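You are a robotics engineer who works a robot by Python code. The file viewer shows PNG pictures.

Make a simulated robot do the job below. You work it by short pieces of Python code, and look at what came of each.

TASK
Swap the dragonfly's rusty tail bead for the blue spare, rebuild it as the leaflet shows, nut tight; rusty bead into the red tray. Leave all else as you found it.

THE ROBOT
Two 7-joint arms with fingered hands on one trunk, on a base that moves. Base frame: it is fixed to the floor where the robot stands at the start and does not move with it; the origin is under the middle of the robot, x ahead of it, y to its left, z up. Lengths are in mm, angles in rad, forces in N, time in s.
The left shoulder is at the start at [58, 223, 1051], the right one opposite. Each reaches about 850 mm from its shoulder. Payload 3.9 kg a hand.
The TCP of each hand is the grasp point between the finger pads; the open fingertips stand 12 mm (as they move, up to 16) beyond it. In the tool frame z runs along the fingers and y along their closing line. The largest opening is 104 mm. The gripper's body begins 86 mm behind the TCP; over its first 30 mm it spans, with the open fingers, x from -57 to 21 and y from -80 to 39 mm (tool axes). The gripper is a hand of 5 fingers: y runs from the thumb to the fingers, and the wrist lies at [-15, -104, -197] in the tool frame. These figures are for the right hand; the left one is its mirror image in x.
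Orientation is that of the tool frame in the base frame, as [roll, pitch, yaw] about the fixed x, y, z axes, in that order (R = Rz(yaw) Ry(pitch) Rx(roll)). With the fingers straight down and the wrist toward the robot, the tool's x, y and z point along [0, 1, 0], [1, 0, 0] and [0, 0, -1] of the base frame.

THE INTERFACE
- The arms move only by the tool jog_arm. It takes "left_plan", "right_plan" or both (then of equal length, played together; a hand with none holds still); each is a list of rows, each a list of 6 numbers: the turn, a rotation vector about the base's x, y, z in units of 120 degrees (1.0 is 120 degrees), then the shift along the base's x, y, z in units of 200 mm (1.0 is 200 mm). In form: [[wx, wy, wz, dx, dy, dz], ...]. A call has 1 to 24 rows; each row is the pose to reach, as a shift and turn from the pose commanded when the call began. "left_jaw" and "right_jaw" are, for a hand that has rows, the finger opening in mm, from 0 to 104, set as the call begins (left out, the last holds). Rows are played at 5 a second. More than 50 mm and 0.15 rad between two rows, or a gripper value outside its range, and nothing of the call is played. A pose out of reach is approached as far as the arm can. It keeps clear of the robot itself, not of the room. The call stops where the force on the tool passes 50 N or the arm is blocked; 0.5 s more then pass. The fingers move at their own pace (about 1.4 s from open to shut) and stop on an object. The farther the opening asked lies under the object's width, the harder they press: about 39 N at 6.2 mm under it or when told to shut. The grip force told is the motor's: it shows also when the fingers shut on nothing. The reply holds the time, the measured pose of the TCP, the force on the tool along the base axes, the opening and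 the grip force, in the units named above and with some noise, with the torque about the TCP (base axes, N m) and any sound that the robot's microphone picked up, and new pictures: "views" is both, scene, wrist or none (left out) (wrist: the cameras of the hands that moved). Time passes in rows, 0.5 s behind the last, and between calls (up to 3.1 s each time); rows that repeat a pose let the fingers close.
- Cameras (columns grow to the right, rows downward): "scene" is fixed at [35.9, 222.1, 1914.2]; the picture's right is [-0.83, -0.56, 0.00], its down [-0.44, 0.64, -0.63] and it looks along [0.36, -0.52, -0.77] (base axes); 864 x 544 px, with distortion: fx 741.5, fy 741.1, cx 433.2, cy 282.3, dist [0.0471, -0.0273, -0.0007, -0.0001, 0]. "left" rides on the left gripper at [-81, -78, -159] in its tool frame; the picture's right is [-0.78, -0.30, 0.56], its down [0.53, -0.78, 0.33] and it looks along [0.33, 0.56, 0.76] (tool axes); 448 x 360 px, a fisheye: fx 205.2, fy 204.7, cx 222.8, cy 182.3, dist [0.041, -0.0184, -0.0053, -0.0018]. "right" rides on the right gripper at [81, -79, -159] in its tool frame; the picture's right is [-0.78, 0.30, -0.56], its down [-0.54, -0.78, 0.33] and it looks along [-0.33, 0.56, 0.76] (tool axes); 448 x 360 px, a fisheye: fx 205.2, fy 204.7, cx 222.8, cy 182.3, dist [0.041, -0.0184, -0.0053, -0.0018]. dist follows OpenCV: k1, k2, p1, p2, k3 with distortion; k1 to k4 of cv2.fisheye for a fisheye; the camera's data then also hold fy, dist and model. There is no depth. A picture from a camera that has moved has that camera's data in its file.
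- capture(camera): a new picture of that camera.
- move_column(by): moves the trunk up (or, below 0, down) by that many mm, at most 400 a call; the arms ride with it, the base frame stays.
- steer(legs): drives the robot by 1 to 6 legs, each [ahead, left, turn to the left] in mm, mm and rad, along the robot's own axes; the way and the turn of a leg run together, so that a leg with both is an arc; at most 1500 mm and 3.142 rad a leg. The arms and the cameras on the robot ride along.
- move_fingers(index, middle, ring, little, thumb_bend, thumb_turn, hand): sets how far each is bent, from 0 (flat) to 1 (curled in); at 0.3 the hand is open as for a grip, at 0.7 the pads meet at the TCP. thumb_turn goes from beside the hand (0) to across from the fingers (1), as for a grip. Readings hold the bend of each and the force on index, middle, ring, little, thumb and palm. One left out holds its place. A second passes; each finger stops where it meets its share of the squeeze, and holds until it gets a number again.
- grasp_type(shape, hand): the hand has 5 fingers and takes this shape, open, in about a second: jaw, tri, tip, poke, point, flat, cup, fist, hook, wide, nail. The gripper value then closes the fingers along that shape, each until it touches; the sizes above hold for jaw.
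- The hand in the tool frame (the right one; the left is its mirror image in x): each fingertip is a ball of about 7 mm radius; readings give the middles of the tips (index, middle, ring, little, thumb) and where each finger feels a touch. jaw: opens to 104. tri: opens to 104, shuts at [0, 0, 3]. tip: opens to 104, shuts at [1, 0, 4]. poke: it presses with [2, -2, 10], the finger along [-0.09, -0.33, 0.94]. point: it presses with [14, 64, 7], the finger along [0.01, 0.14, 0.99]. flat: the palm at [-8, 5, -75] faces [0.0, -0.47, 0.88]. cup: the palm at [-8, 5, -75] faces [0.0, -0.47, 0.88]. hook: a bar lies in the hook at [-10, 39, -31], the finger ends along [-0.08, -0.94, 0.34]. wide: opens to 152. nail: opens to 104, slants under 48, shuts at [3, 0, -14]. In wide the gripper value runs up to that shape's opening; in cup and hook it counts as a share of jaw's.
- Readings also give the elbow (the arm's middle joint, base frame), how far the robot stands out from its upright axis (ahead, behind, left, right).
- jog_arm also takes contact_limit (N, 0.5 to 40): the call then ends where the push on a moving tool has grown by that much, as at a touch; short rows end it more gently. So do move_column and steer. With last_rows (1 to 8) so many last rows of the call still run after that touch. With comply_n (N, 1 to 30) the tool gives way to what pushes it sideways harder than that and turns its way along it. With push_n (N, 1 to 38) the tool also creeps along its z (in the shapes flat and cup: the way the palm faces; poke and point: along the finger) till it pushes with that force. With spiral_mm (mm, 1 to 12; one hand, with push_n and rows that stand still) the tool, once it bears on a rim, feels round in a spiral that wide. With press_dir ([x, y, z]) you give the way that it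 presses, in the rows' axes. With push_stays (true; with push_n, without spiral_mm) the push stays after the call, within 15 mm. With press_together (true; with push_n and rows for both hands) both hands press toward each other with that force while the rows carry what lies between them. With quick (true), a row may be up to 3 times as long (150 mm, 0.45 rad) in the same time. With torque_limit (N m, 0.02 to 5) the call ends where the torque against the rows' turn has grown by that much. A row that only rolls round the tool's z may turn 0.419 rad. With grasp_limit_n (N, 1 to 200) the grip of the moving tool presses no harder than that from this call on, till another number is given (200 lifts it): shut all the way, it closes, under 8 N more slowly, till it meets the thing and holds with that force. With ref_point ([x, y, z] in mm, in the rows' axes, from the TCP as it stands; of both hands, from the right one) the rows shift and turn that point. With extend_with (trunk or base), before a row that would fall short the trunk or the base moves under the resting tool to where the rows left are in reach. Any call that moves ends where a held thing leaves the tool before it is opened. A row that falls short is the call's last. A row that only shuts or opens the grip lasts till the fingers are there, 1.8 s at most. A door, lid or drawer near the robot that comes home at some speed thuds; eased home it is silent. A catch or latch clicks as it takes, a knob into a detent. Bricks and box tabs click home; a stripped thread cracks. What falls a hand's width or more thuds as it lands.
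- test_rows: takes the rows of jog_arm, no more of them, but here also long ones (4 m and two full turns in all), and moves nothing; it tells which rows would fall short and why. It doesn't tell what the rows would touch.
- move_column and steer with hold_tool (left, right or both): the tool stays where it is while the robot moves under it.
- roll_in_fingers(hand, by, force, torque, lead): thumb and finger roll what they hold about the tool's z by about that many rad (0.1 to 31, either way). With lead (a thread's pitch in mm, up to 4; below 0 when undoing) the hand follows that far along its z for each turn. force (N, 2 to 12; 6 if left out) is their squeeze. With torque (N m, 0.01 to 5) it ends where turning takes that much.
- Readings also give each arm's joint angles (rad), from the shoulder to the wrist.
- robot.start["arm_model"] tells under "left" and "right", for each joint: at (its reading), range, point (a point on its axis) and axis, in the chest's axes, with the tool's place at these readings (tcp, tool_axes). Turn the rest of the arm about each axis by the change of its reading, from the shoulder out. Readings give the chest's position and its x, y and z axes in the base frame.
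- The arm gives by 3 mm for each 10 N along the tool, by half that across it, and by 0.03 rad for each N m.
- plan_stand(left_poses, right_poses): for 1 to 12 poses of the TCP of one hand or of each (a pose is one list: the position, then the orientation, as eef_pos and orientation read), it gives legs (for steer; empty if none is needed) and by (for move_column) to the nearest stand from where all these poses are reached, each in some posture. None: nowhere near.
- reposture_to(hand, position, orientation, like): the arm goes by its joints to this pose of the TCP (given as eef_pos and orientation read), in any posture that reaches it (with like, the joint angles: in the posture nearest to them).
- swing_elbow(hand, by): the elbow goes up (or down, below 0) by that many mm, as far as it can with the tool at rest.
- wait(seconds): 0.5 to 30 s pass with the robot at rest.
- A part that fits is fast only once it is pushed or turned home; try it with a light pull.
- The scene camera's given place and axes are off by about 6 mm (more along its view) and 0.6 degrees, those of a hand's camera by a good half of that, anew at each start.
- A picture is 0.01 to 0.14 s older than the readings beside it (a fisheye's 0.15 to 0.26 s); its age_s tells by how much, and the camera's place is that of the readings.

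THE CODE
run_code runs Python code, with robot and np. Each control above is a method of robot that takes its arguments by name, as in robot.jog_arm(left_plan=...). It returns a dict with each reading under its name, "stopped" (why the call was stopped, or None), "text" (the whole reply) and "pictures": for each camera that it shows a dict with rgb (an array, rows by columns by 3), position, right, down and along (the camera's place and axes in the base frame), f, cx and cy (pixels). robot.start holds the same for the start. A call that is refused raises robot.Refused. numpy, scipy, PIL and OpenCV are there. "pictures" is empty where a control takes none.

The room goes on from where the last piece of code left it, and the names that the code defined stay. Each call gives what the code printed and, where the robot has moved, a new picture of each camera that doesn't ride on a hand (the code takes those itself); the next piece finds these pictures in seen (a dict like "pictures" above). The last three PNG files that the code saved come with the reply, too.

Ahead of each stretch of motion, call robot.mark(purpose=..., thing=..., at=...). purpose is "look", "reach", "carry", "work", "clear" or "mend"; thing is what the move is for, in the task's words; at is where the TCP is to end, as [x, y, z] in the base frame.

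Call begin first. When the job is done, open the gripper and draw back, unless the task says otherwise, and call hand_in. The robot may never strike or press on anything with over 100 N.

Request:
begin()

```text
The code runs in /workdir/runs/start0.
time_s: 0.0
left_eef_pos: [431.1, -73.8, 1099.1]
left_orientation: [-3.14, -0.003, 1.569]
left_ft_force: [-0.1, 0.3, -0.6]
left_moment: [-0.03, 0.01, -0.01]
left_finger_gap: 103.6
left_gripper_force: 0.0
left_shape: jaw
left_bend: [0.3, 0.3, 0.3, 0.3, 0.3, 0.97]
left_finger forces: [0.0, 0.0, 0.1, 0.0, 0.0, 0.1]
left_fingertips: [[-6.0, 58.1, 3.9], [11.2, 58.6, 4.3], [27.4, 60.1, 0.0], [42.7, 57.1, -19.9], [-0.5, -59.5, 2.9]]
left_joint angles: [2.162, 0.07, -1.206, 1.644, -1.778, 1.927, -1.644]
left_elbow: [353.1, 226.7, 1193.0]
right_eef_pos: [331.0, -451.6, 1122.1]
right_orientation: [-3.14, -0.004, 1.57]
right_ft_force: [-0.1, -1.1, -0.7]
right_moment: [0.0, -0.01, 0.02]
right_finger_gap: 103.7
right_gripper_force: 0.0
right_shape: jaw
right_bend: [0.3, 0.3, 0.3, 0.3, 0.3, 0.97]
right_finger forces: [0.1, 0.0, 0.1, 0.0, 0.1, 0.0]
right_fingertips: [[6.2, 58.2, 2.8], [-11.3, 59.3, 4.2], [-28.0, 58.9, 0.3], [-43.5, 57.2, -19.6], [-0.1, -59.2, 1.9]]
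right_joint angles: [0.349, 1.602, 0.817, 1.901, 1.717, -1.894, 0.372]
right_elbow: [68.5, -548.6, 1078.7]
trunk travel left (down, up): [-175.0, 216.0]
robot x, y, heading: [5.2, -0.7, 0.0]
stands out: [507.0, 424.0, 285.0, 615.0]
chest position: [19.2, -1.9, 1056.6]
chest axes: [[0.9859, 0.0004, -0.1674], [0.0, 1.0, 0.0024], [0.1674, -0.0024, 0.9859]]
at 0 s; pictures: scene
```

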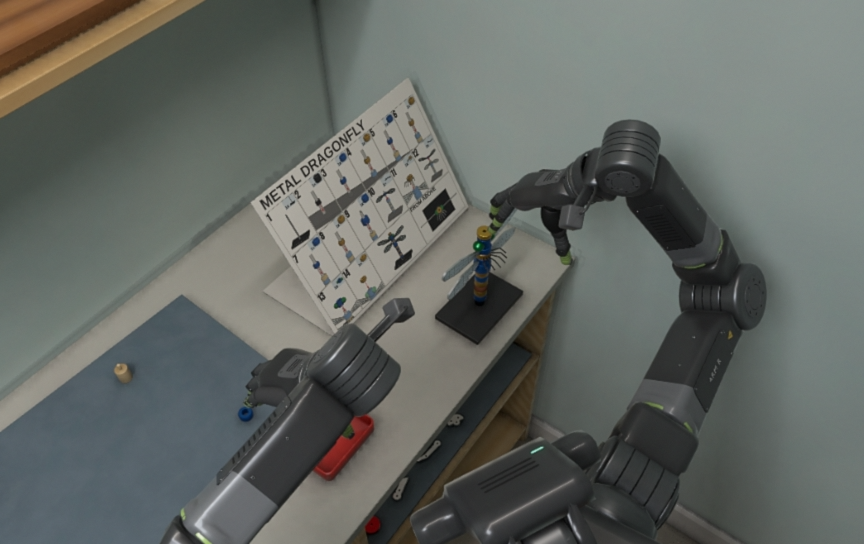

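```python
import numpy as np, cv2
from PIL import Image
print(robot.start.keys())
print(robot.start['arm_model'])
P={}
for c in ['scene','left','right']:
    r=robot.capture(camera=c)
    p=r['pictures'][c]
    P[c]=p
    print(c,{k:v for k,v in p.items() if k!='rgb'})
im=Image.fromarray(P['scene']['rgb'])
im.crop((230,60,590,360)).resize((1440,1200),Image.LANCZOS).save('s.png')
Image.fromarray(P['left']['rgb']).resize((1344,1080),Image.LANCZOS).save('l.png')
Image.fromarray(P['right']['rgb']).resize((1344,1080),Image.LANCZOS).save('r.png')
```

```text
dict_keys(['stopped', 'text', 'time_s', 'left_eef_pos', 'left_orientation', 'left_ft_force', 'left_moment', 'left_finger_gap', 'left_gripper_force', 'left_shape', 'left_bend', 'left_finger forces', 'left_fingertips', 'left_joint angles', 'left_elbow', 'right_eef_pos', 'right_orientation', 'right_ft_force', 'right_moment', 'right_finger_gap', 'right_gripper_force', 'right_shape', 'right_bend', 'right_finger forces', 'right_fingertips', 'right_joint angles', 'right_elbow', 'trunk travel left (down, up)', 'robot x, y, heading', 'stands out', 'chest position', 'chest axes', 'pictures', 'arm_model'])
{'left': {'at': [2.16194, 0.07051, -1.20602, 1.64462, -1.77936, 1.92649, -1.64462], 'range': [[-1.15192, 2.96706], [-0.40143, 2.56563], [-2.56563, 2.56563], [0.03491, 2.51327], [-2.86234, 2.86234], [-2.00713, 2.00713], [-3.00197, 3.00197]], 'point': [[39.0, 156.1, 0.1], [39.1, 225.6, 0.0], [120.4, 232.6, 54.7], [307.3, 230.4, 189.0], [303.8, 140.1, 228.9], [261.5, -51.9, 289.2], [301.5, -52.1, 251.4]], 'axis': [[-0.0004, -1.0, 0.0024], [-0.5581, 0.0022, 0.8298], [-0.8278, -0.0715, -0.5565], [0.5421, -0.3578, -0.7603], [0.2054, 0.9338, -0.293], [0.685, 0.0766, 0.7245], [-0.7268, 0.0025, 0.6868]], 'slides': [False, False, False, False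, False, False, False], 'tcp': [397.5, -67.6, 112.2], 'tool_axes': [[-0.0002, 1.0, -0.0038], [0.9859, 0.0008, 0.1671], [0.1671, -0.0038, -0.9859]]}, 'right': {'at': [0.34837, 1.60274, 0.81734, 1.90084, 1.71723, -1.89368, 0.37193], 'range': [[-1.15192, 2.96706], [-0.40143, 2.56563], [-2.56563, 2.56563], [0.03491, 2.51327], [-2.86234, 2.86234], [-2.00713, 2.00713], [-3.00197, 3.00197]], 'point': [[38.9, -151.0, 0.9], [38.9, -220.5, 1.0], [37.8, -318.7, 4.2], [43.0, -547.4, 30.0], [81.8, -532.5, 119.7], [159.0, -461.0, 296.3], [199.0, -461.1, 258.5]], 'axis': [[-0.0004, -1.0, 0.0024], [-0.9396, -0.0004, -0.3422], [-0.0113, -0.9994, 0.0323], [-0.9193, 0.0231, 0.3929], [0.3758, 0.3478, 0.8589], [0.2497, -0.9306, 0.2676], [0.727, -0.0024, -0.6866]], 'slides': [False, False, False, False, False, False, False], 'tcp': [295.0, -446.6, 119.3], 'tool_axes': [[-0.0002, 1.0, -0.0037], [0.9859, 0.0009, 0.1674], [0.1674, -0.0036, -0.9859]]}}
scene {'position': array([  35.9,  222.1, 1914.2]), 'right': array([-0.8264, -0.5631,  0.    ]), 'down': array([-0.4351,  0.6385, -0.6348]), 'along': array([ 0.3575, -0.5246, -0.7727]), 'f': 741.5, 'cx': 433.2, 'cy': 282.3, 'fy': 741.1, 'dist': array([ 0.0471, -0.0273, -0.0007, -0.0001,  0.    ]), 'model': 'radial', 'age_s': 0.041}
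left {'position': array([ 351.6, -155.1, 1256.8]), 'right': array([-0.2969, -0.7755, -0.5572]), 'down': array([-0.7767,  0.5355, -0.3316]), 'along': array([ 0.5555,  0.3343, -0.7614]), 'f': 205.2, 'cx': 222.8, 'cy': 182.3, 'fy': 204.7, 'dist': array([ 0.041 , -0.0184, -0.0053, -0.0018]), 'model': 'fisheye', 'age_s': 0.246}
right {'position': array([ 251.6, -371.2, 1281.3]), 'right': array([ 0.2964, -0.7775,  0.5546]), 'down': array([-0.7769, -0.5341, -0.3335]), 'along': array([ 0.5555, -0.3319, -0.7624]), 'f': 205.2, 'cx': 222.8, 'cy': 182.3, 'fy': 204.7, 'dist': array([ 0.041 , -0.0184, -0.0053, -0.0018]), 'model': 'fisheye', 'age_s': 0.192}
at 0 s; pictures: s.png, l.png, r.png
```

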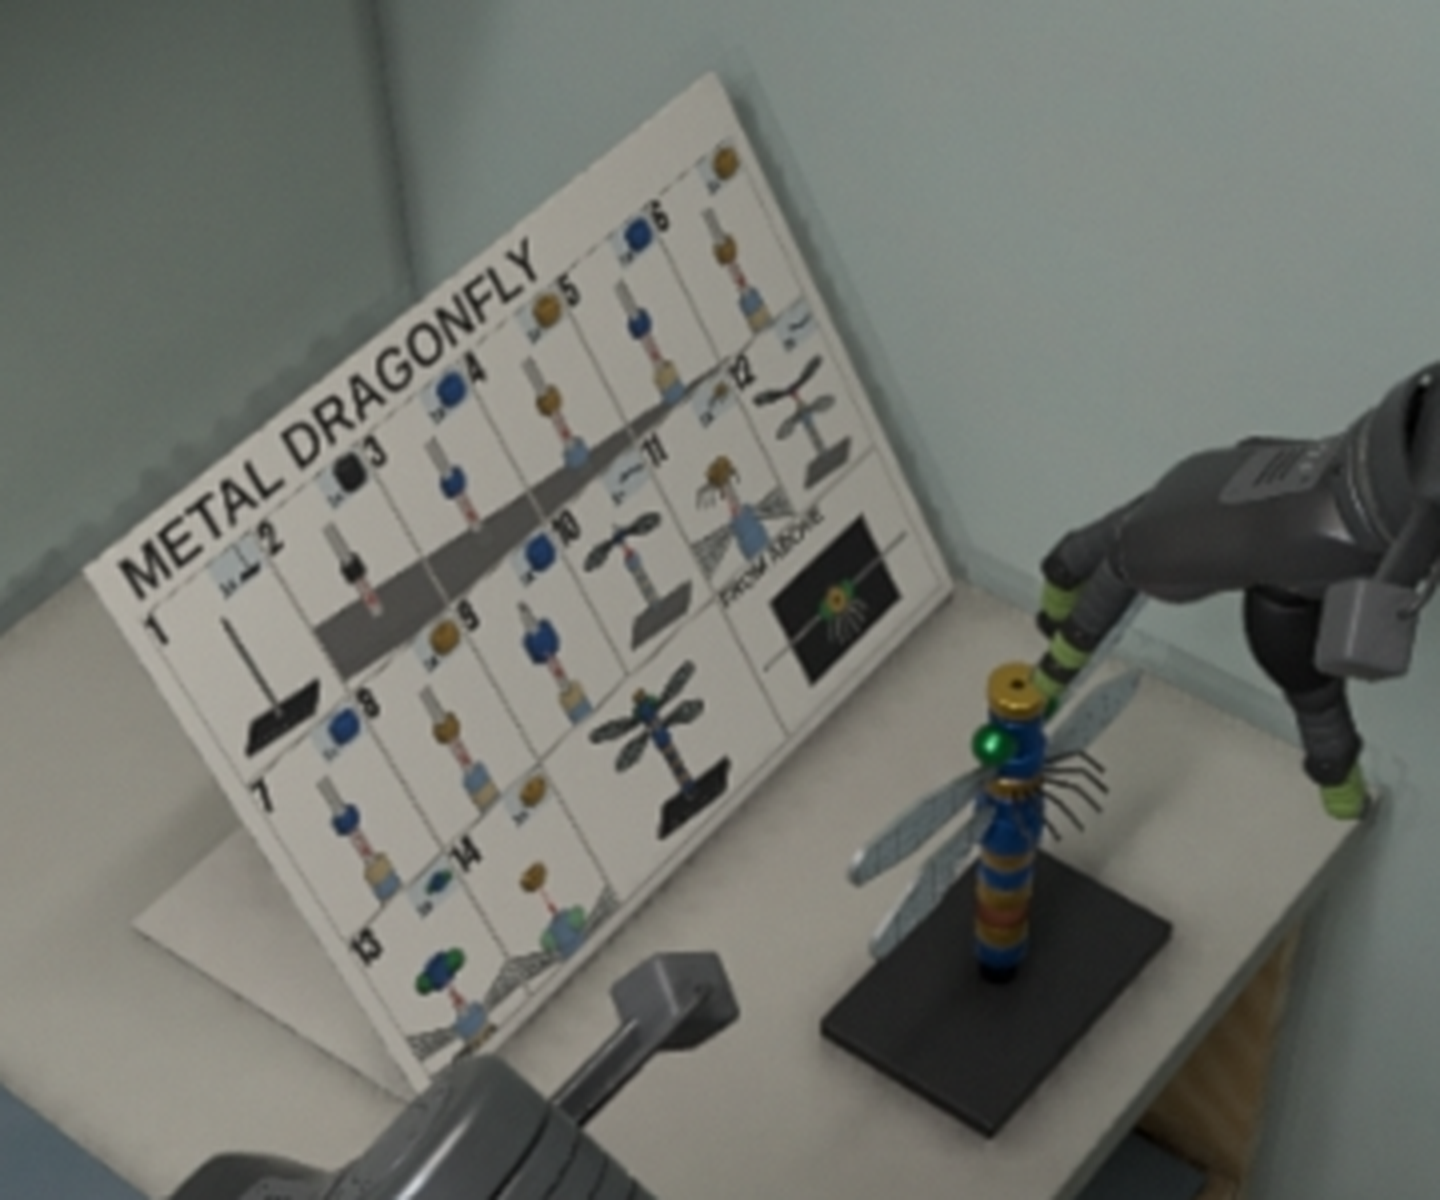

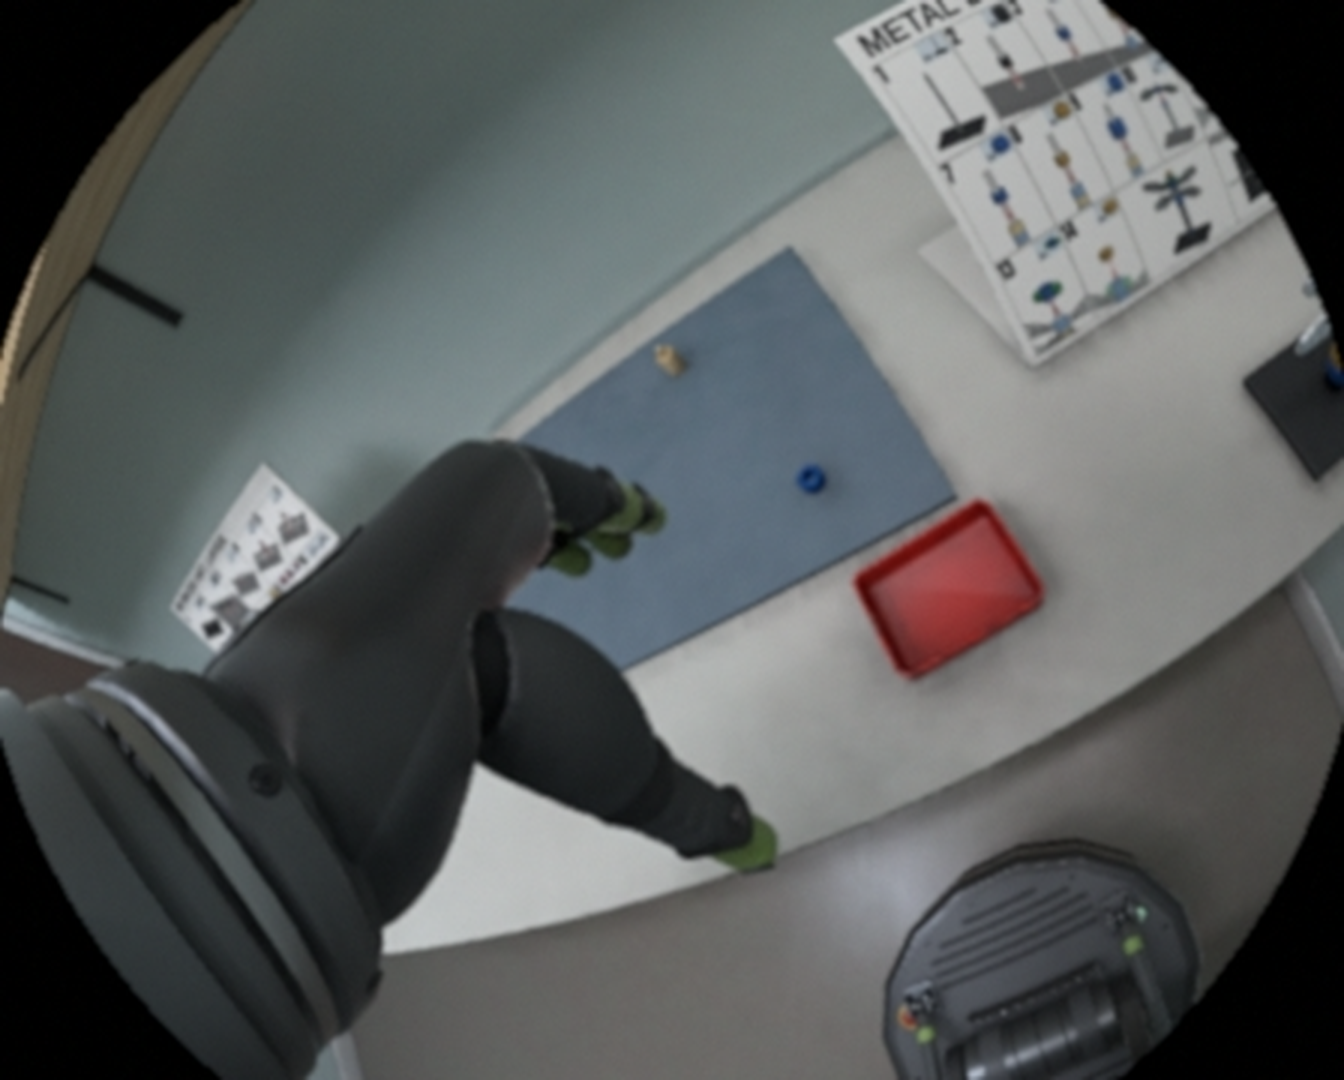

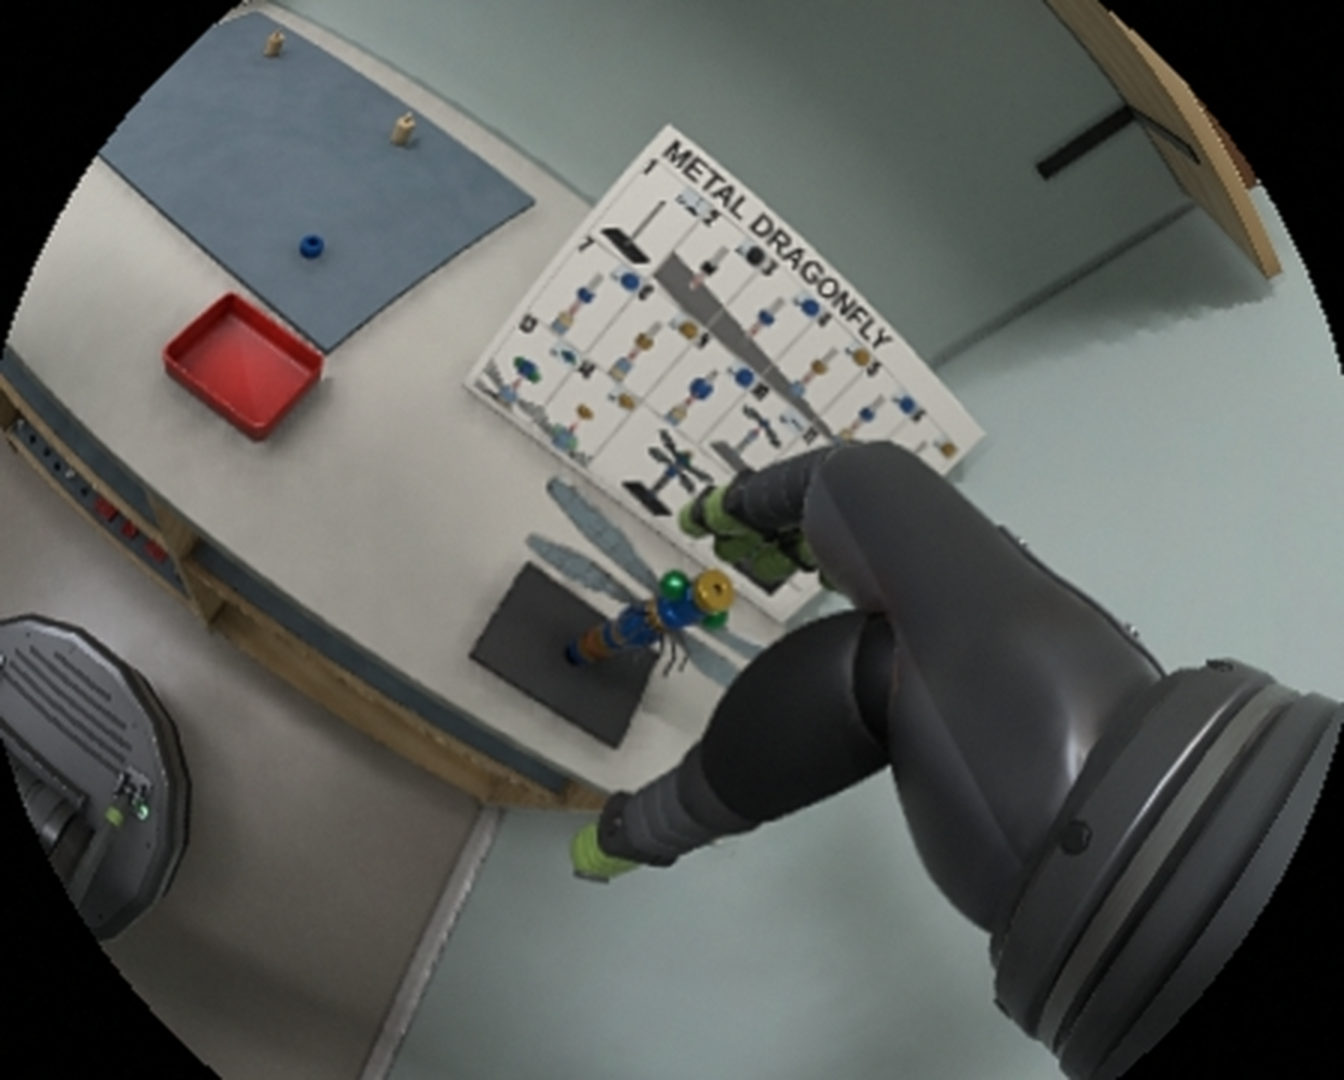

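```python
import os
from scipy.spatial.transform import Rotation as Rot
def cap(c,n=1):
    ims=[];p=None;pos=[]
    for i in range(n):
        p=robot.capture(camera=c)['pictures'][c]
        ims.append(p['rgb'].astype(np.float32))
        pos.append([p['position'],p['right'],p['down'],p['along']])
    q=dict(p); q['rgb']=np.clip(np.mean(ims,0),0,255).astype(np.uint8); q['f32']=np.mean(ims,0)
    m=np.mean(pos,0)
    q['position']=m[0]
    U,S,Vt=np.linalg.svd(m[1:]);R=U@Vt
    q['right'],q['down'],q['along']=R
    return q
def KR(p):
    K=np.array([[p['f'],0,p['cx']],[0,p['fy'],p['cy']],[0,0,1.]])
    R=np.array([p['right'],p['down'],p['along']])
    return K,R
def proj(p,X):
    X=np.atleast_2d(np.array(X,float));K,R=KR(p)
    c=(X-p['position'])@R.T
    if p['model']=='fisheye':
        r=np.hypot(c[:,0],c[:,1]);th=np.arctan2(r,c[:,2]);k=p['dist']
        td=th*(1+k[0]*th**2+k[1]*th**4+k[2]*th**6+k[3]*th**8)
        s=td/np.maximum(r,1e-9)
        return np.stack([K[0,0]*c[:,0]*s+K[0,2],K[1,1]*c[:,1]*s+K[1,2]],1)
    x=c[:,0]/c[:,2];y=c[:,1]/c[:,2];k1,k2,p1,p2,k3=p['dist'];r2=x*x+y*y
    d=1+k1*r2+k2*r2**2+k3*r2**3
    xd=x*d+2*p1*x*y+p2*(r2+2*x*x);yd=y*d+p1*(r2+2*y*y)+2*p2*x*y
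    return np.stack([K[0,0]*xd+K[0,2],K[1,1]*yd+K[1,2]],1)
def ray(p,uv):
    K,R=KR(p);u,v=uv
    if p['model']=='fisheye':
        x=(u-K[0,2])/K[0,0];y=(v-K[1,2])/K[1,1];td=np.hypot(x,y);k=p['dist'];th=td
        for i in range(30):
            th-= (th*(1+k[0]*th**2+k[1]*th**4+k[2]*th**6+k[3]*th**8)-td)/(1+3*k[0]*th**2+5*k[1]*th**4+7*k[2]*th**6+9*k[3]*th**8)
        d=np.array([np.sin(th)*x/td,np.sin(th)*y/td,np.cos(th)])
    else:
        xy=cv2.undistortPoints(np.array([[[u,v]]],float),K,np.array(p['dist'])).ravel()
        d=np.array([xy[0],xy[1],1.]);d/=np.linalg.norm(d)
    return R.T@d
def onz(p,uv,z):
    d=ray(p,uv);return p['position']+d*(z-p['position'][2])/d[2]
def tri(obs):
    A=np.zeros((3,3));b=np.zeros(3)
    for p,uv in obs:
        d=ray(p,uv);M=np.eye(3)-np.outer(d,d);A+=M;b+=M@p['position']
    X=np.linalg.solve(A,b)
    return X,[np.round(proj(p,X)[0]-np.array(uv),1) for p,uv in obs]
def crop(p,box,s,name=None,grid=False,pts=None,gamma=1.0):
    im=p['f32'] if 'f32' in p else p['rgb'].astype(np.float32)
    x0,y0,x1,y1=box
    M=np.array([[s,0,-x0*s],[0,s,-y0*s]],float)   # out pixel = (uv - box0)*s
    o=cv2.warpAffine(im,M,(int((x1-x0)*s),int((y1-y0)*s)),flags=cv2.INTER_CUBIC)
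    o=(np.clip(o/255,0,1)**gamma*255).astype(np.uint8).copy()
    if pts is not None:
        for q in pts:
            cv2.circle(o,(int(round((q[0]-x0)*s)),int(round((q[1]-y0)*s))),2,(255,0,255),-1)
    if name: Image.fromarray(o).save(name)
    return o
def virt(p,target,up=(0,0,1),half=80,size=900,gamma=1.0,hw=None):
    # virtual pinhole looking at target; half = half height in mm at the target's distance
    target=np.array(target,float);a=target-p['position'];D=np.linalg.norm(a);a/=D
    r=np.cross(a,up);r/=np.linalg.norm(r);d=np.cross(a,r)
    hw=hw or half
    W=int(size*hw/half)
    gx,gy=np.meshgrid((np.arange(W)-W/2)*2*half/size,(np.arange(size)-size/2)*2*half/size)
    X=target+gx[...,None]*r+gy[...,None]*d
    uv=proj(p,X.reshape(-1,3)).reshape(size,W,2).astype(np.float32)
    im=p['f32'] if 'f32' in p else p['rgb'].astype(np.float32)
    o=cv2.remap(im,uv[...,0],uv[...,1],cv2.INTER_CUBIC)
    return (np.clip(o/255,0,1)**gamma*255).astype(np.uint8)
def plane(p,O,ex,ey,w,h,s,gamma=1.0):
    gx,gy=np.meshgrid(np.arange(int(w*s))/s,np.arange(int(h*s))/s)
    X=np.array(O)+gx[...,None]*np.array(ex)+gy[...,None]*np.array(ey)
    uv=proj(p,X.reshape(-1,3)).reshape(gx.shape+(2,)).astype(np.float32)
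    im=p['f32'] if 'f32' in p else p['rgb'].astype(np.float32)
    o=cv2.remap(im,uv[...,0],uv[...,1],cv2.INTER_CUBIC)
    return (np.clip(o/255,0,1)**gamma*255).astype(np.uint8)
def save(o,n): Image.fromarray(np.ascontiguousarray(o)).save(n)
S0=cap('scene',12);L0=cap('left',8);R0=cap('right',12)
crop(S0,(425,210,535,355),9,'s.png',gamma=0.8)
crop(R0,(145,150,265,260),10,'r.png',gamma=0.8)
print(robot.capture(camera='scene')['text'])
```

```text
taken
at 0 s; pictures: s.png, r.png
```

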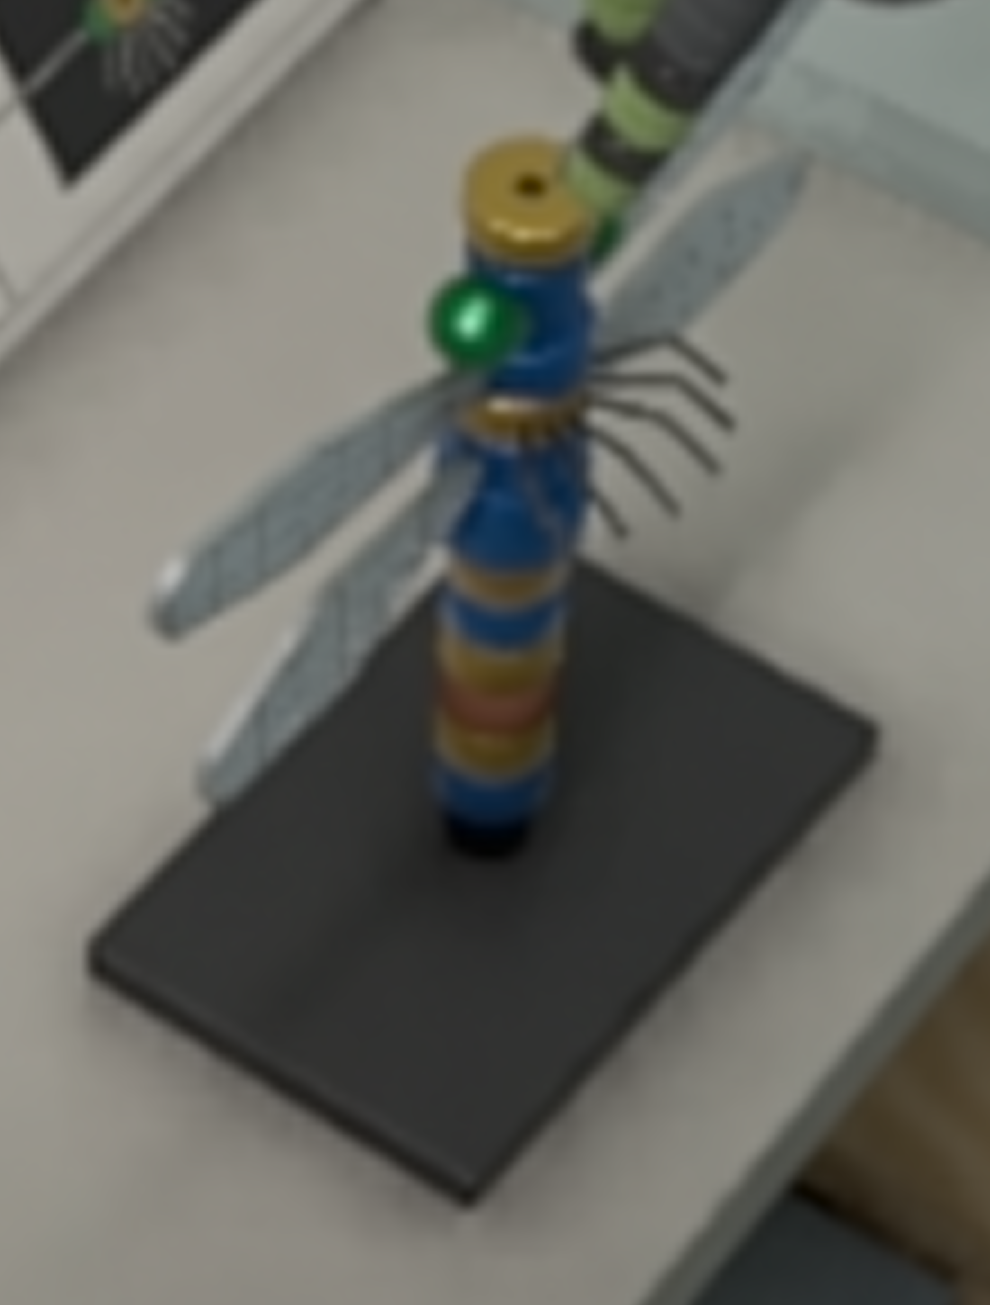

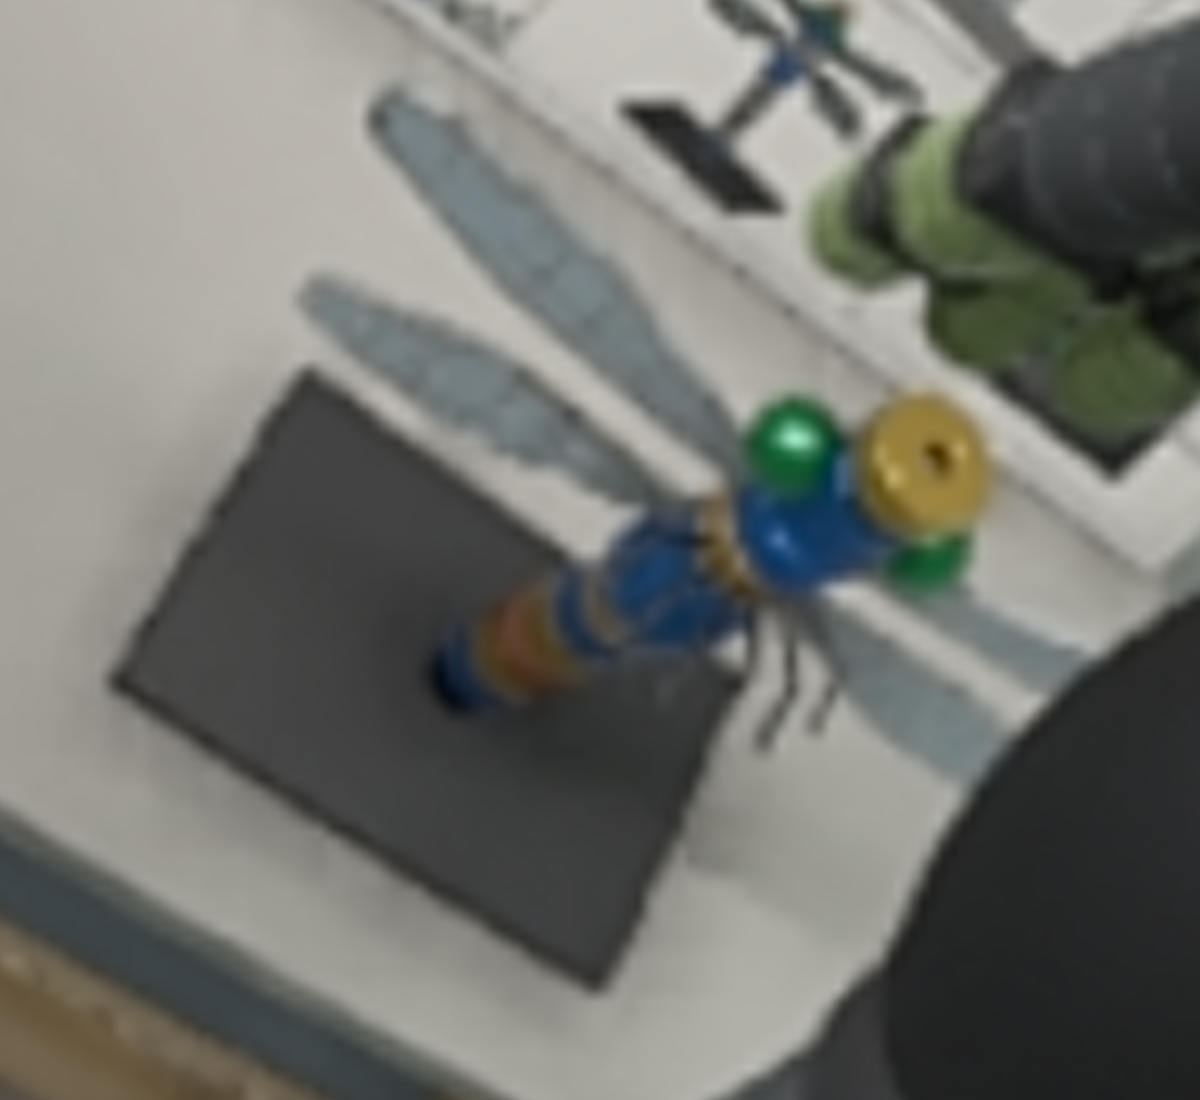

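```python
s=lambda x,y:(425+x/9,210+y/9)
r_=lambda x,y:(145+x/10,150+y/10)
pts={'nuttop':(s(531,186),r_(937,458)),'eyeL':(s(475,321),r_(795,445)),
'cornerFL(near,left)':(s(470,1190),r_(112,680)),'corner far left':(s(90,950),r_(310,370)),'corner near right':(s(875,733),r_(600,985)),
'wingU tip':(s(165,610),r_(385,108)),'wingL tip':(s(212,780),r_(312,293)),'rusty':(s(497,695),r_(520,640))}
for k,(a,b) in pts.items():
    X,e=tri([(S0,a),(R0,b)]);print(k,X.round(1),e)
# others 
def t3(name,a,b,c):
    obs=[(p,q) for p,q in zip((S0,R0,L0),(a,b,c)) if q is not None]
    X,e=tri(obs);print(name,X.round(1),e);return X
t3('blue',(245,413.5),(311/3-.33,246/3-.33),(811/3-.33,479/3-.33))
t3('peg1',(122,372),(403/3-.33,130/3-.33),(670/3-.33,360/3-.33))
t3('mat corner',(182,295),(535/3-.33,202/3-.33),(790/3-.33,246/3-.33))
t3('mat corner near',None,(328/3-.33,350/3-.33),(957/3-.33,496/3-.33))
A=t3('leaf TL',(230+86/4,60+570/4),(668/3-.33,124/3-.33),(836/3-.33,38/3-.33))
B=t3('leaf TR',(230+714/4,60+73/4),(986/3-.33,436/3-.33),None)
C=t3('leaf BL',(230+422/4,60+1092/4),(466/3-.33,385/3-.33),(1033/3-.33,364/3-.33))
t3('tray c1',None,(260/3-.33,436/3-.33),(1042/3-.33,590/3-.33))
t3('tray c2',None,(166/3-.33,358/3-.33),(910/3-.33,676/3-.33))
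t3('tray c3',None,(231/3-.33,294/3-.33),(856/3-.33,580/3-.33))
t3('tray c4',None,(324/3-.33,358/3-.33),(982/3-.33,503/3-.33))
ex=(B-A)/np.linalg.norm(B-A);ey=(C-A)/np.linalg.norm(C-A)
print(np.linalg.norm(B-A),np.linalg.norm(C-A))
save(plane(S0,A-10*ex-10*ey,ex,ey,np.linalg.norm(B-A)+20,np.linalg.norm(C-A)+20,4),'s.png')
save(plane(R0,A-10*ex-10*ey,ex,ey,np.linalg.norm(B-A)+20,np.linalg.norm(C-A)+20,4),'r.png')
```

```text
nuttop [ 444.1 -527.5 1013.1] [array([0.1, 1.1]), array([ 0.9, -0.4])]
eyeL [ 444.  -510.4  991.7] [array([0.3, 1. ]), array([ 0.9, -0.5])]
cornerFL(near,left) [ 394.6 -445.9  826.9] [array([0.8, 0.6]), array([ 0.3, -0.7])]
corner far left [ 492.8 -455.6  821.4] [array([0.4, 0.5]), array([ 0.3, -0.3])]
corner near right [ 381.9 -581.6  840.5] [array([0.9, 0.5]), array([ 0.3, -0.7])]
wingU tip [ 448.6 -413.6 1001. ] [array([0.5, 0.9]), array([ 0.8, -0.6])]
wingL tip [ 446.4 -427.7  939. ] [array([0.6, 0.9]), array([ 0.7, -0.6])]
rusty [ 433.8 -515.   882.2] [array([1.2, 1.4]), array([ 0.9, -1.1])]
blue [ 641.5 -110.2  822.7] [array([-0.8, -0.2]), array([-0.1, -0.3]), array([0.8, 0.3])]
peg1 [867.3 -50.4 829.7] [array([-0.8, -0.5]), array([-0.3, -0.4]), array([0.9, 0.2])]
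mat corner [ 923.6 -233.4  810.2] [array([-1.1, -0.2]), array([-0.1, -0.7]), array([1.3, 0.3])]
mat corner near [ 562.9 -200.6  809.4] [array([ 0., -0.]), array([0., 0.])]
leaf TL [ 765.9 -325.9 1066.6] [array([-0.5, -0.3]), array([-0.3, -0.2]), array([ 0.6, -0. ])]
leaf TR [ 754.  -749.6 1062. ] [array([ 0.5, -0.6]), array([-0.5, -0.2])]
leaf BL [ 621.5 -323.   811.2] [array([0.2, 2.9]), array([ 1., -1.]), array([ 0.8, -0.6])]
tray c1 [ 458.4 -211.6  816.5] [array([ 1.3, -0.9]), array([0.3, 1.8])]
tray c2 [ 455.4 -102.5  829.6] [array([ 0.1, -0.1]), array([0. , 0.2])]
tray c3 [ 539.2 -100.8  831.4] [array([ 0.1, -0.1]), array([0. , 0.2])]
tray c4 [ 537.8 -211.   831.9] [array([-0.4,  0.3]), array([-0.1, -0.6])]
423.9103834920889 293.4333944628567
at 0 s; pictures: s.png, r.png
```

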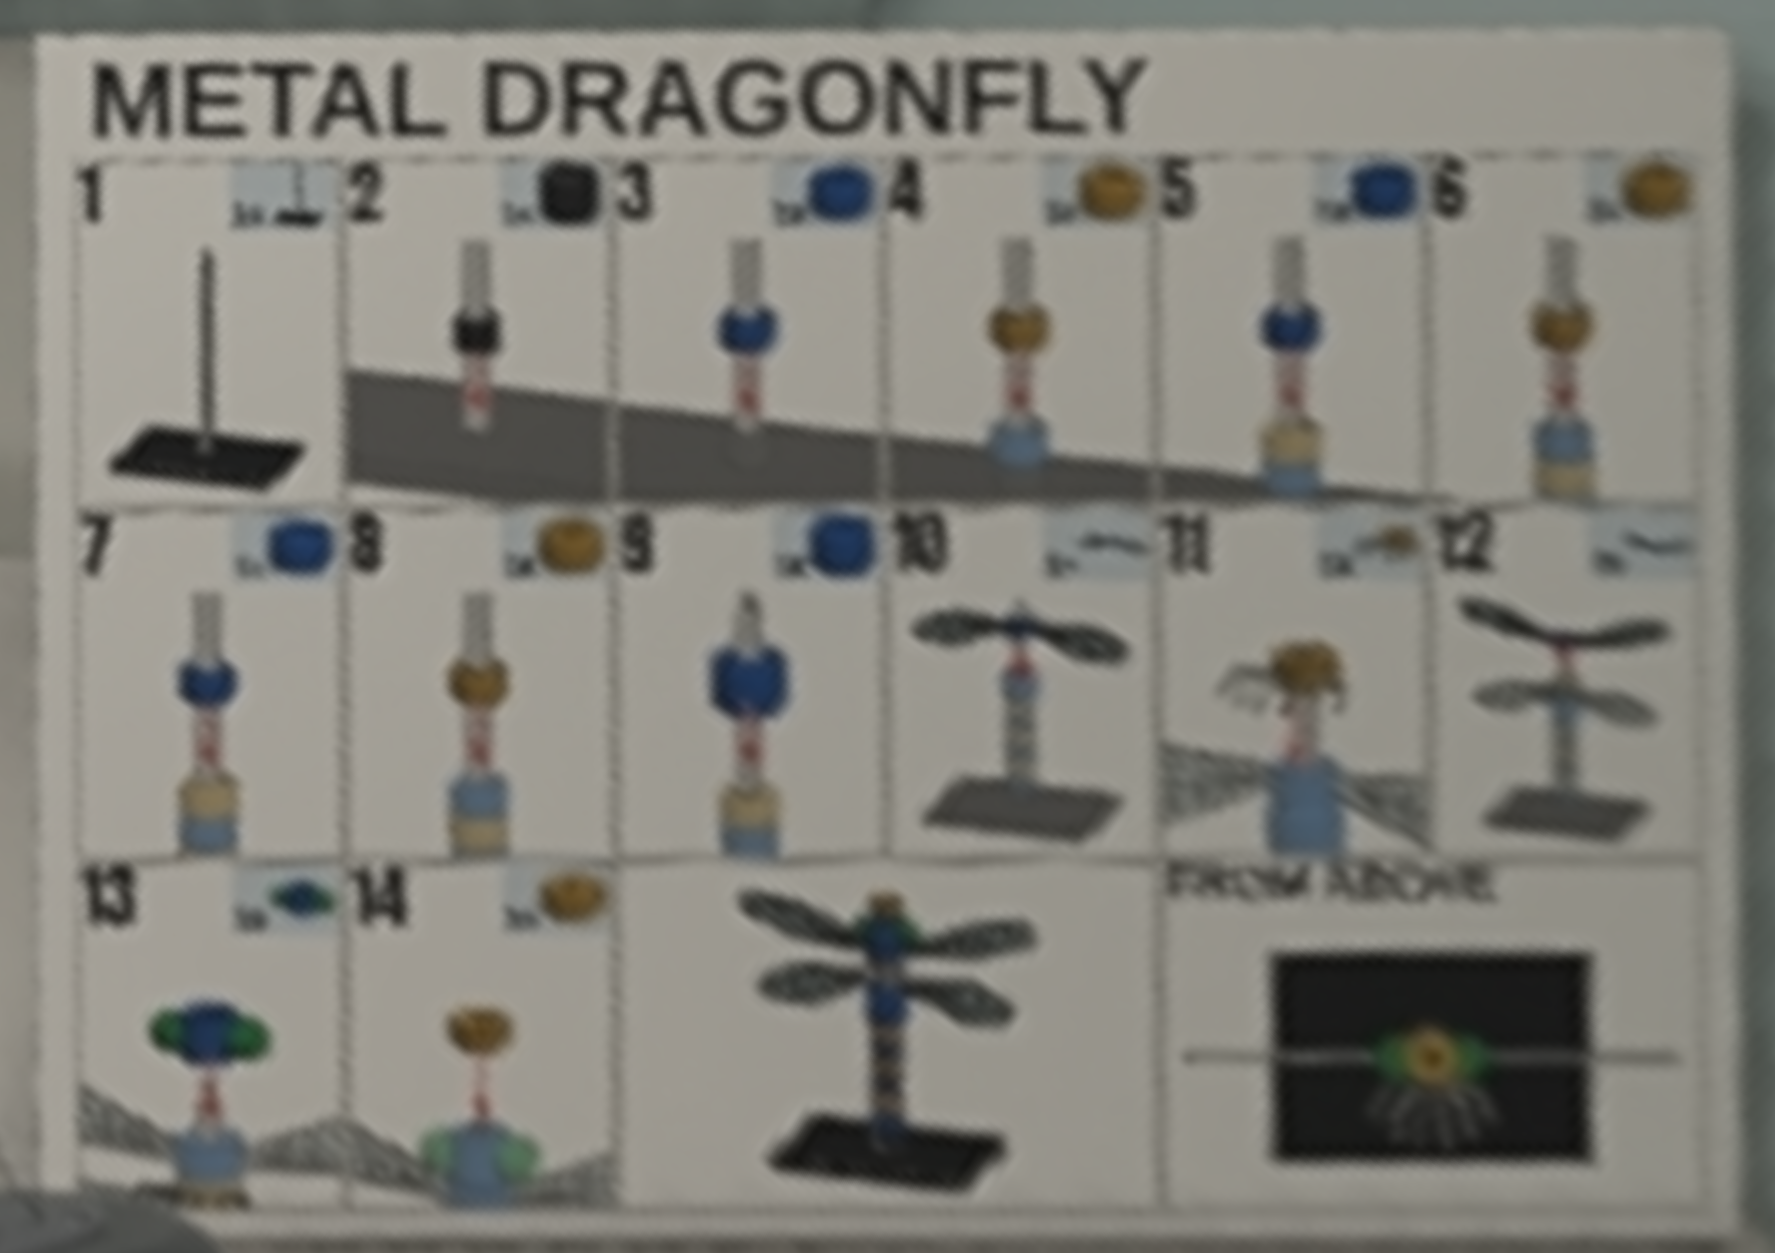

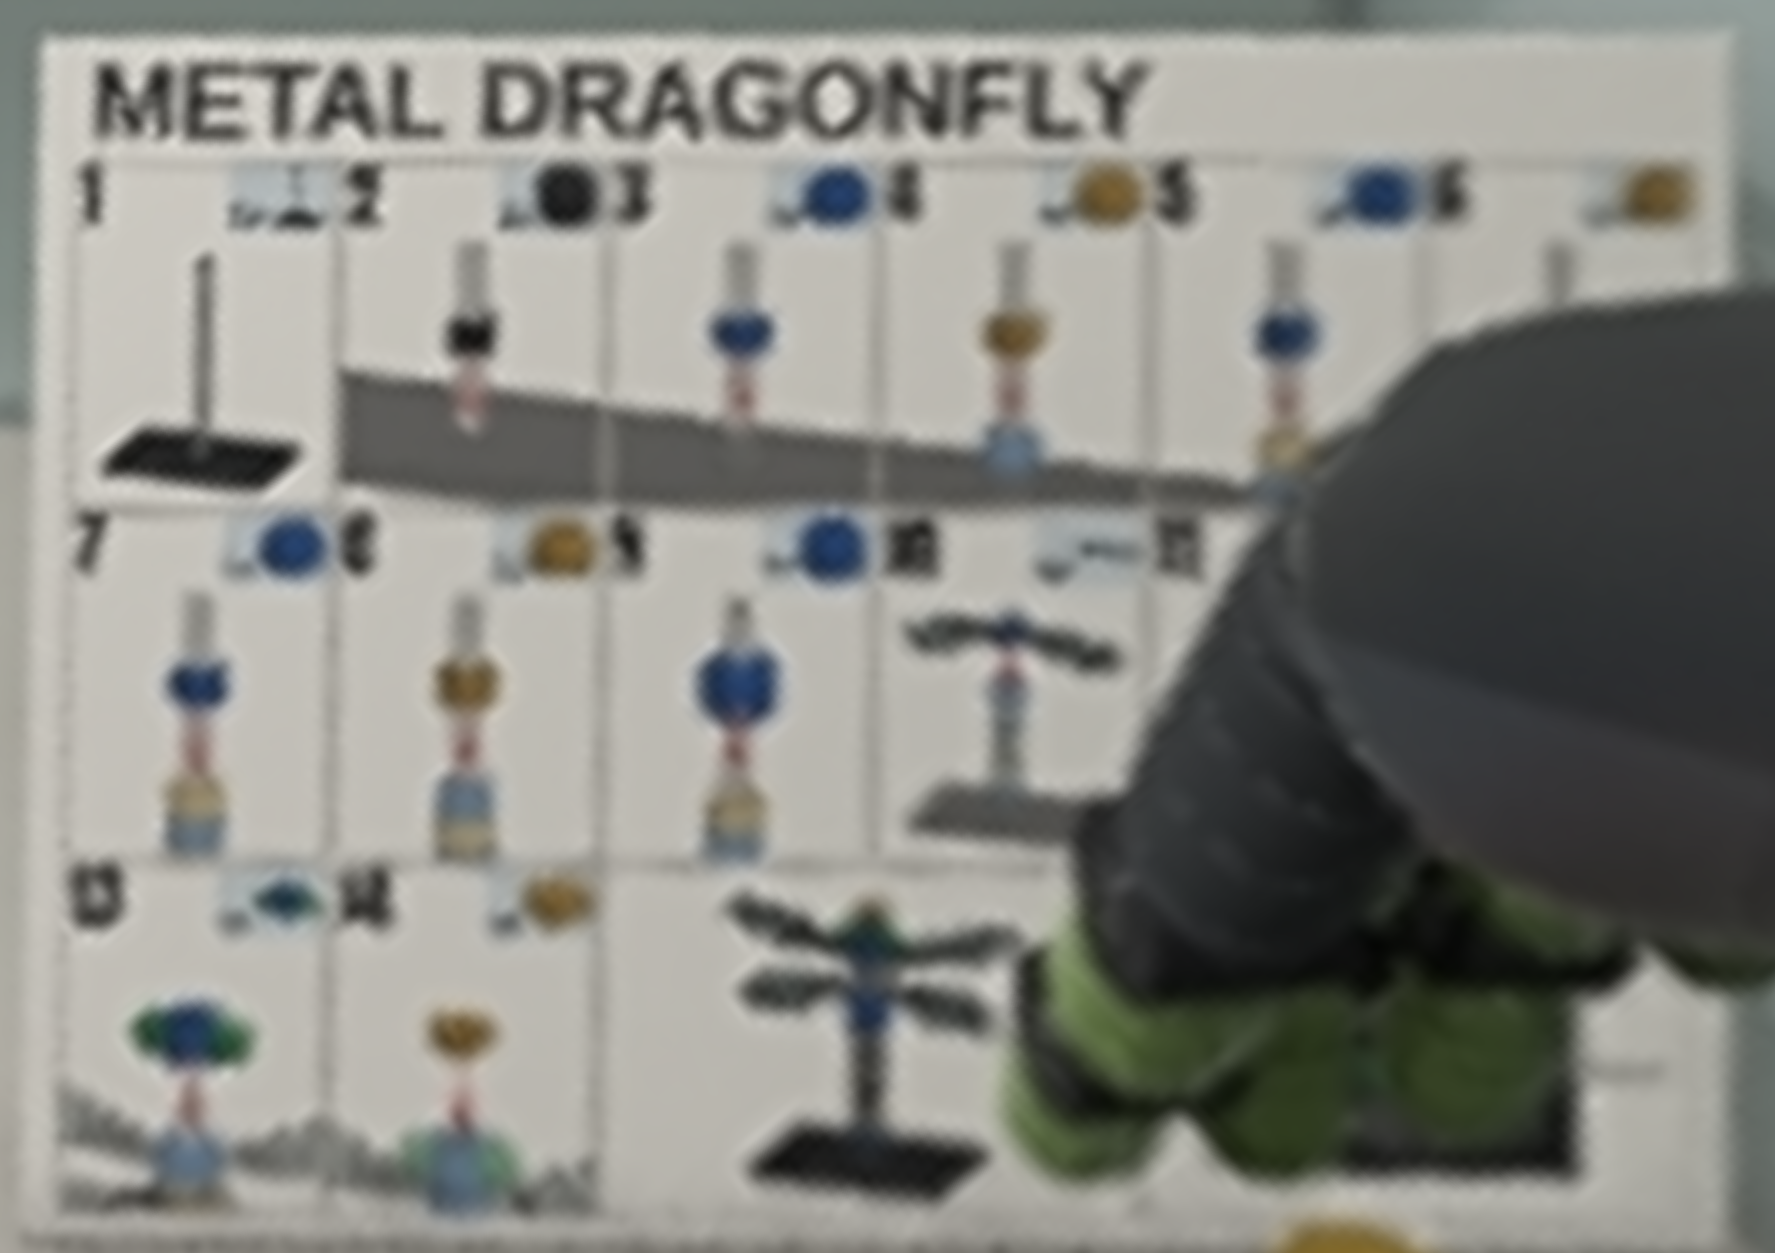

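```python
import time
r=robot.capture(camera='right');print(r.keys())
print(np.array([robot.capture(camera='right')['pictures']['right']['position'] for i in range(5)]))
for uv in [(274/3-.33,52/3-.33),(400/3-.33,141/3-.33)]: print('peg',onz(R0,uv,812).round())
print('table edge',[onz(S0,uv,810).round() for uv in [(570,265),(500,355),(420,455),(360,532)]])
print('table right edge',[onz(S0,uv,810).round() for uv in [(470,205),(520,228)]])
O=[-3.1416,0,1.5708]
print(robot.plan_stand(right_poses=[[440,-522,1010]+O,[440,-522,1080]+O,[867,-50,850]+O])['text'])
print(robot.plan_stand(right_poses=[[440,-522,1010]+O,[440,-522,1080]+O,[500,-300,820]+O])['text'])
print(robot.plan_stand(right_poses=[[440,-522,1010]+O,[440,-522,1080]+O,[500,-300,820]+O],left_poses=[[440,-522,950]+O,[440,-522,1050]+O])['text'])
a=crop(S0,(102,352,142,392),14,gamma=.8);b=crop(S0,(225,393,265,433),14,gamma=.8)
c=crop(R0,(114,23,154,63),14,gamma=.8);d=crop(R0,(84,62,124,102),14,gamma=.8)
save(np.vstack([np.hstack([a,b]),np.hstack([c,d])]),'s.png')
top=plane(S0,(1000,300,810),(0,-1,0),(-1,0,0),1150,750,1.3)
save(top,'t.png')
```

```text
dict_keys(['stopped', 'text', 'taken', 'pictures'])
[[ 251.6 -371.2 1281.3]
 [ 251.6 -371.2 1281.3]
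 [ 251.6 -371.2 1281.3]
 [ 251.6 -371.2 1281.3]
 [ 251.6 -371.2 1281.3]]
peg [899. 217. 812.]
peg [868. -53. 812.]
table edge [array([ 350., -715.,  810.]), array([ 354., -456.,  810.]), array([ 361., -217.,  810.]), array([364., -64., 810.])]
table right edge [array([ 601., -745.,  810.]), array([ 481., -747.,  810.])]
legs: [[75.0, -75.0, 0.0], [0.0, 0.0, 0.524]]
by: -100.0
legs: []
by: 0.0
legs: [[75.0, -300.0, 0.0]]
by: 100.0
at 0 s; pictures: scene, s.png, t.png
```

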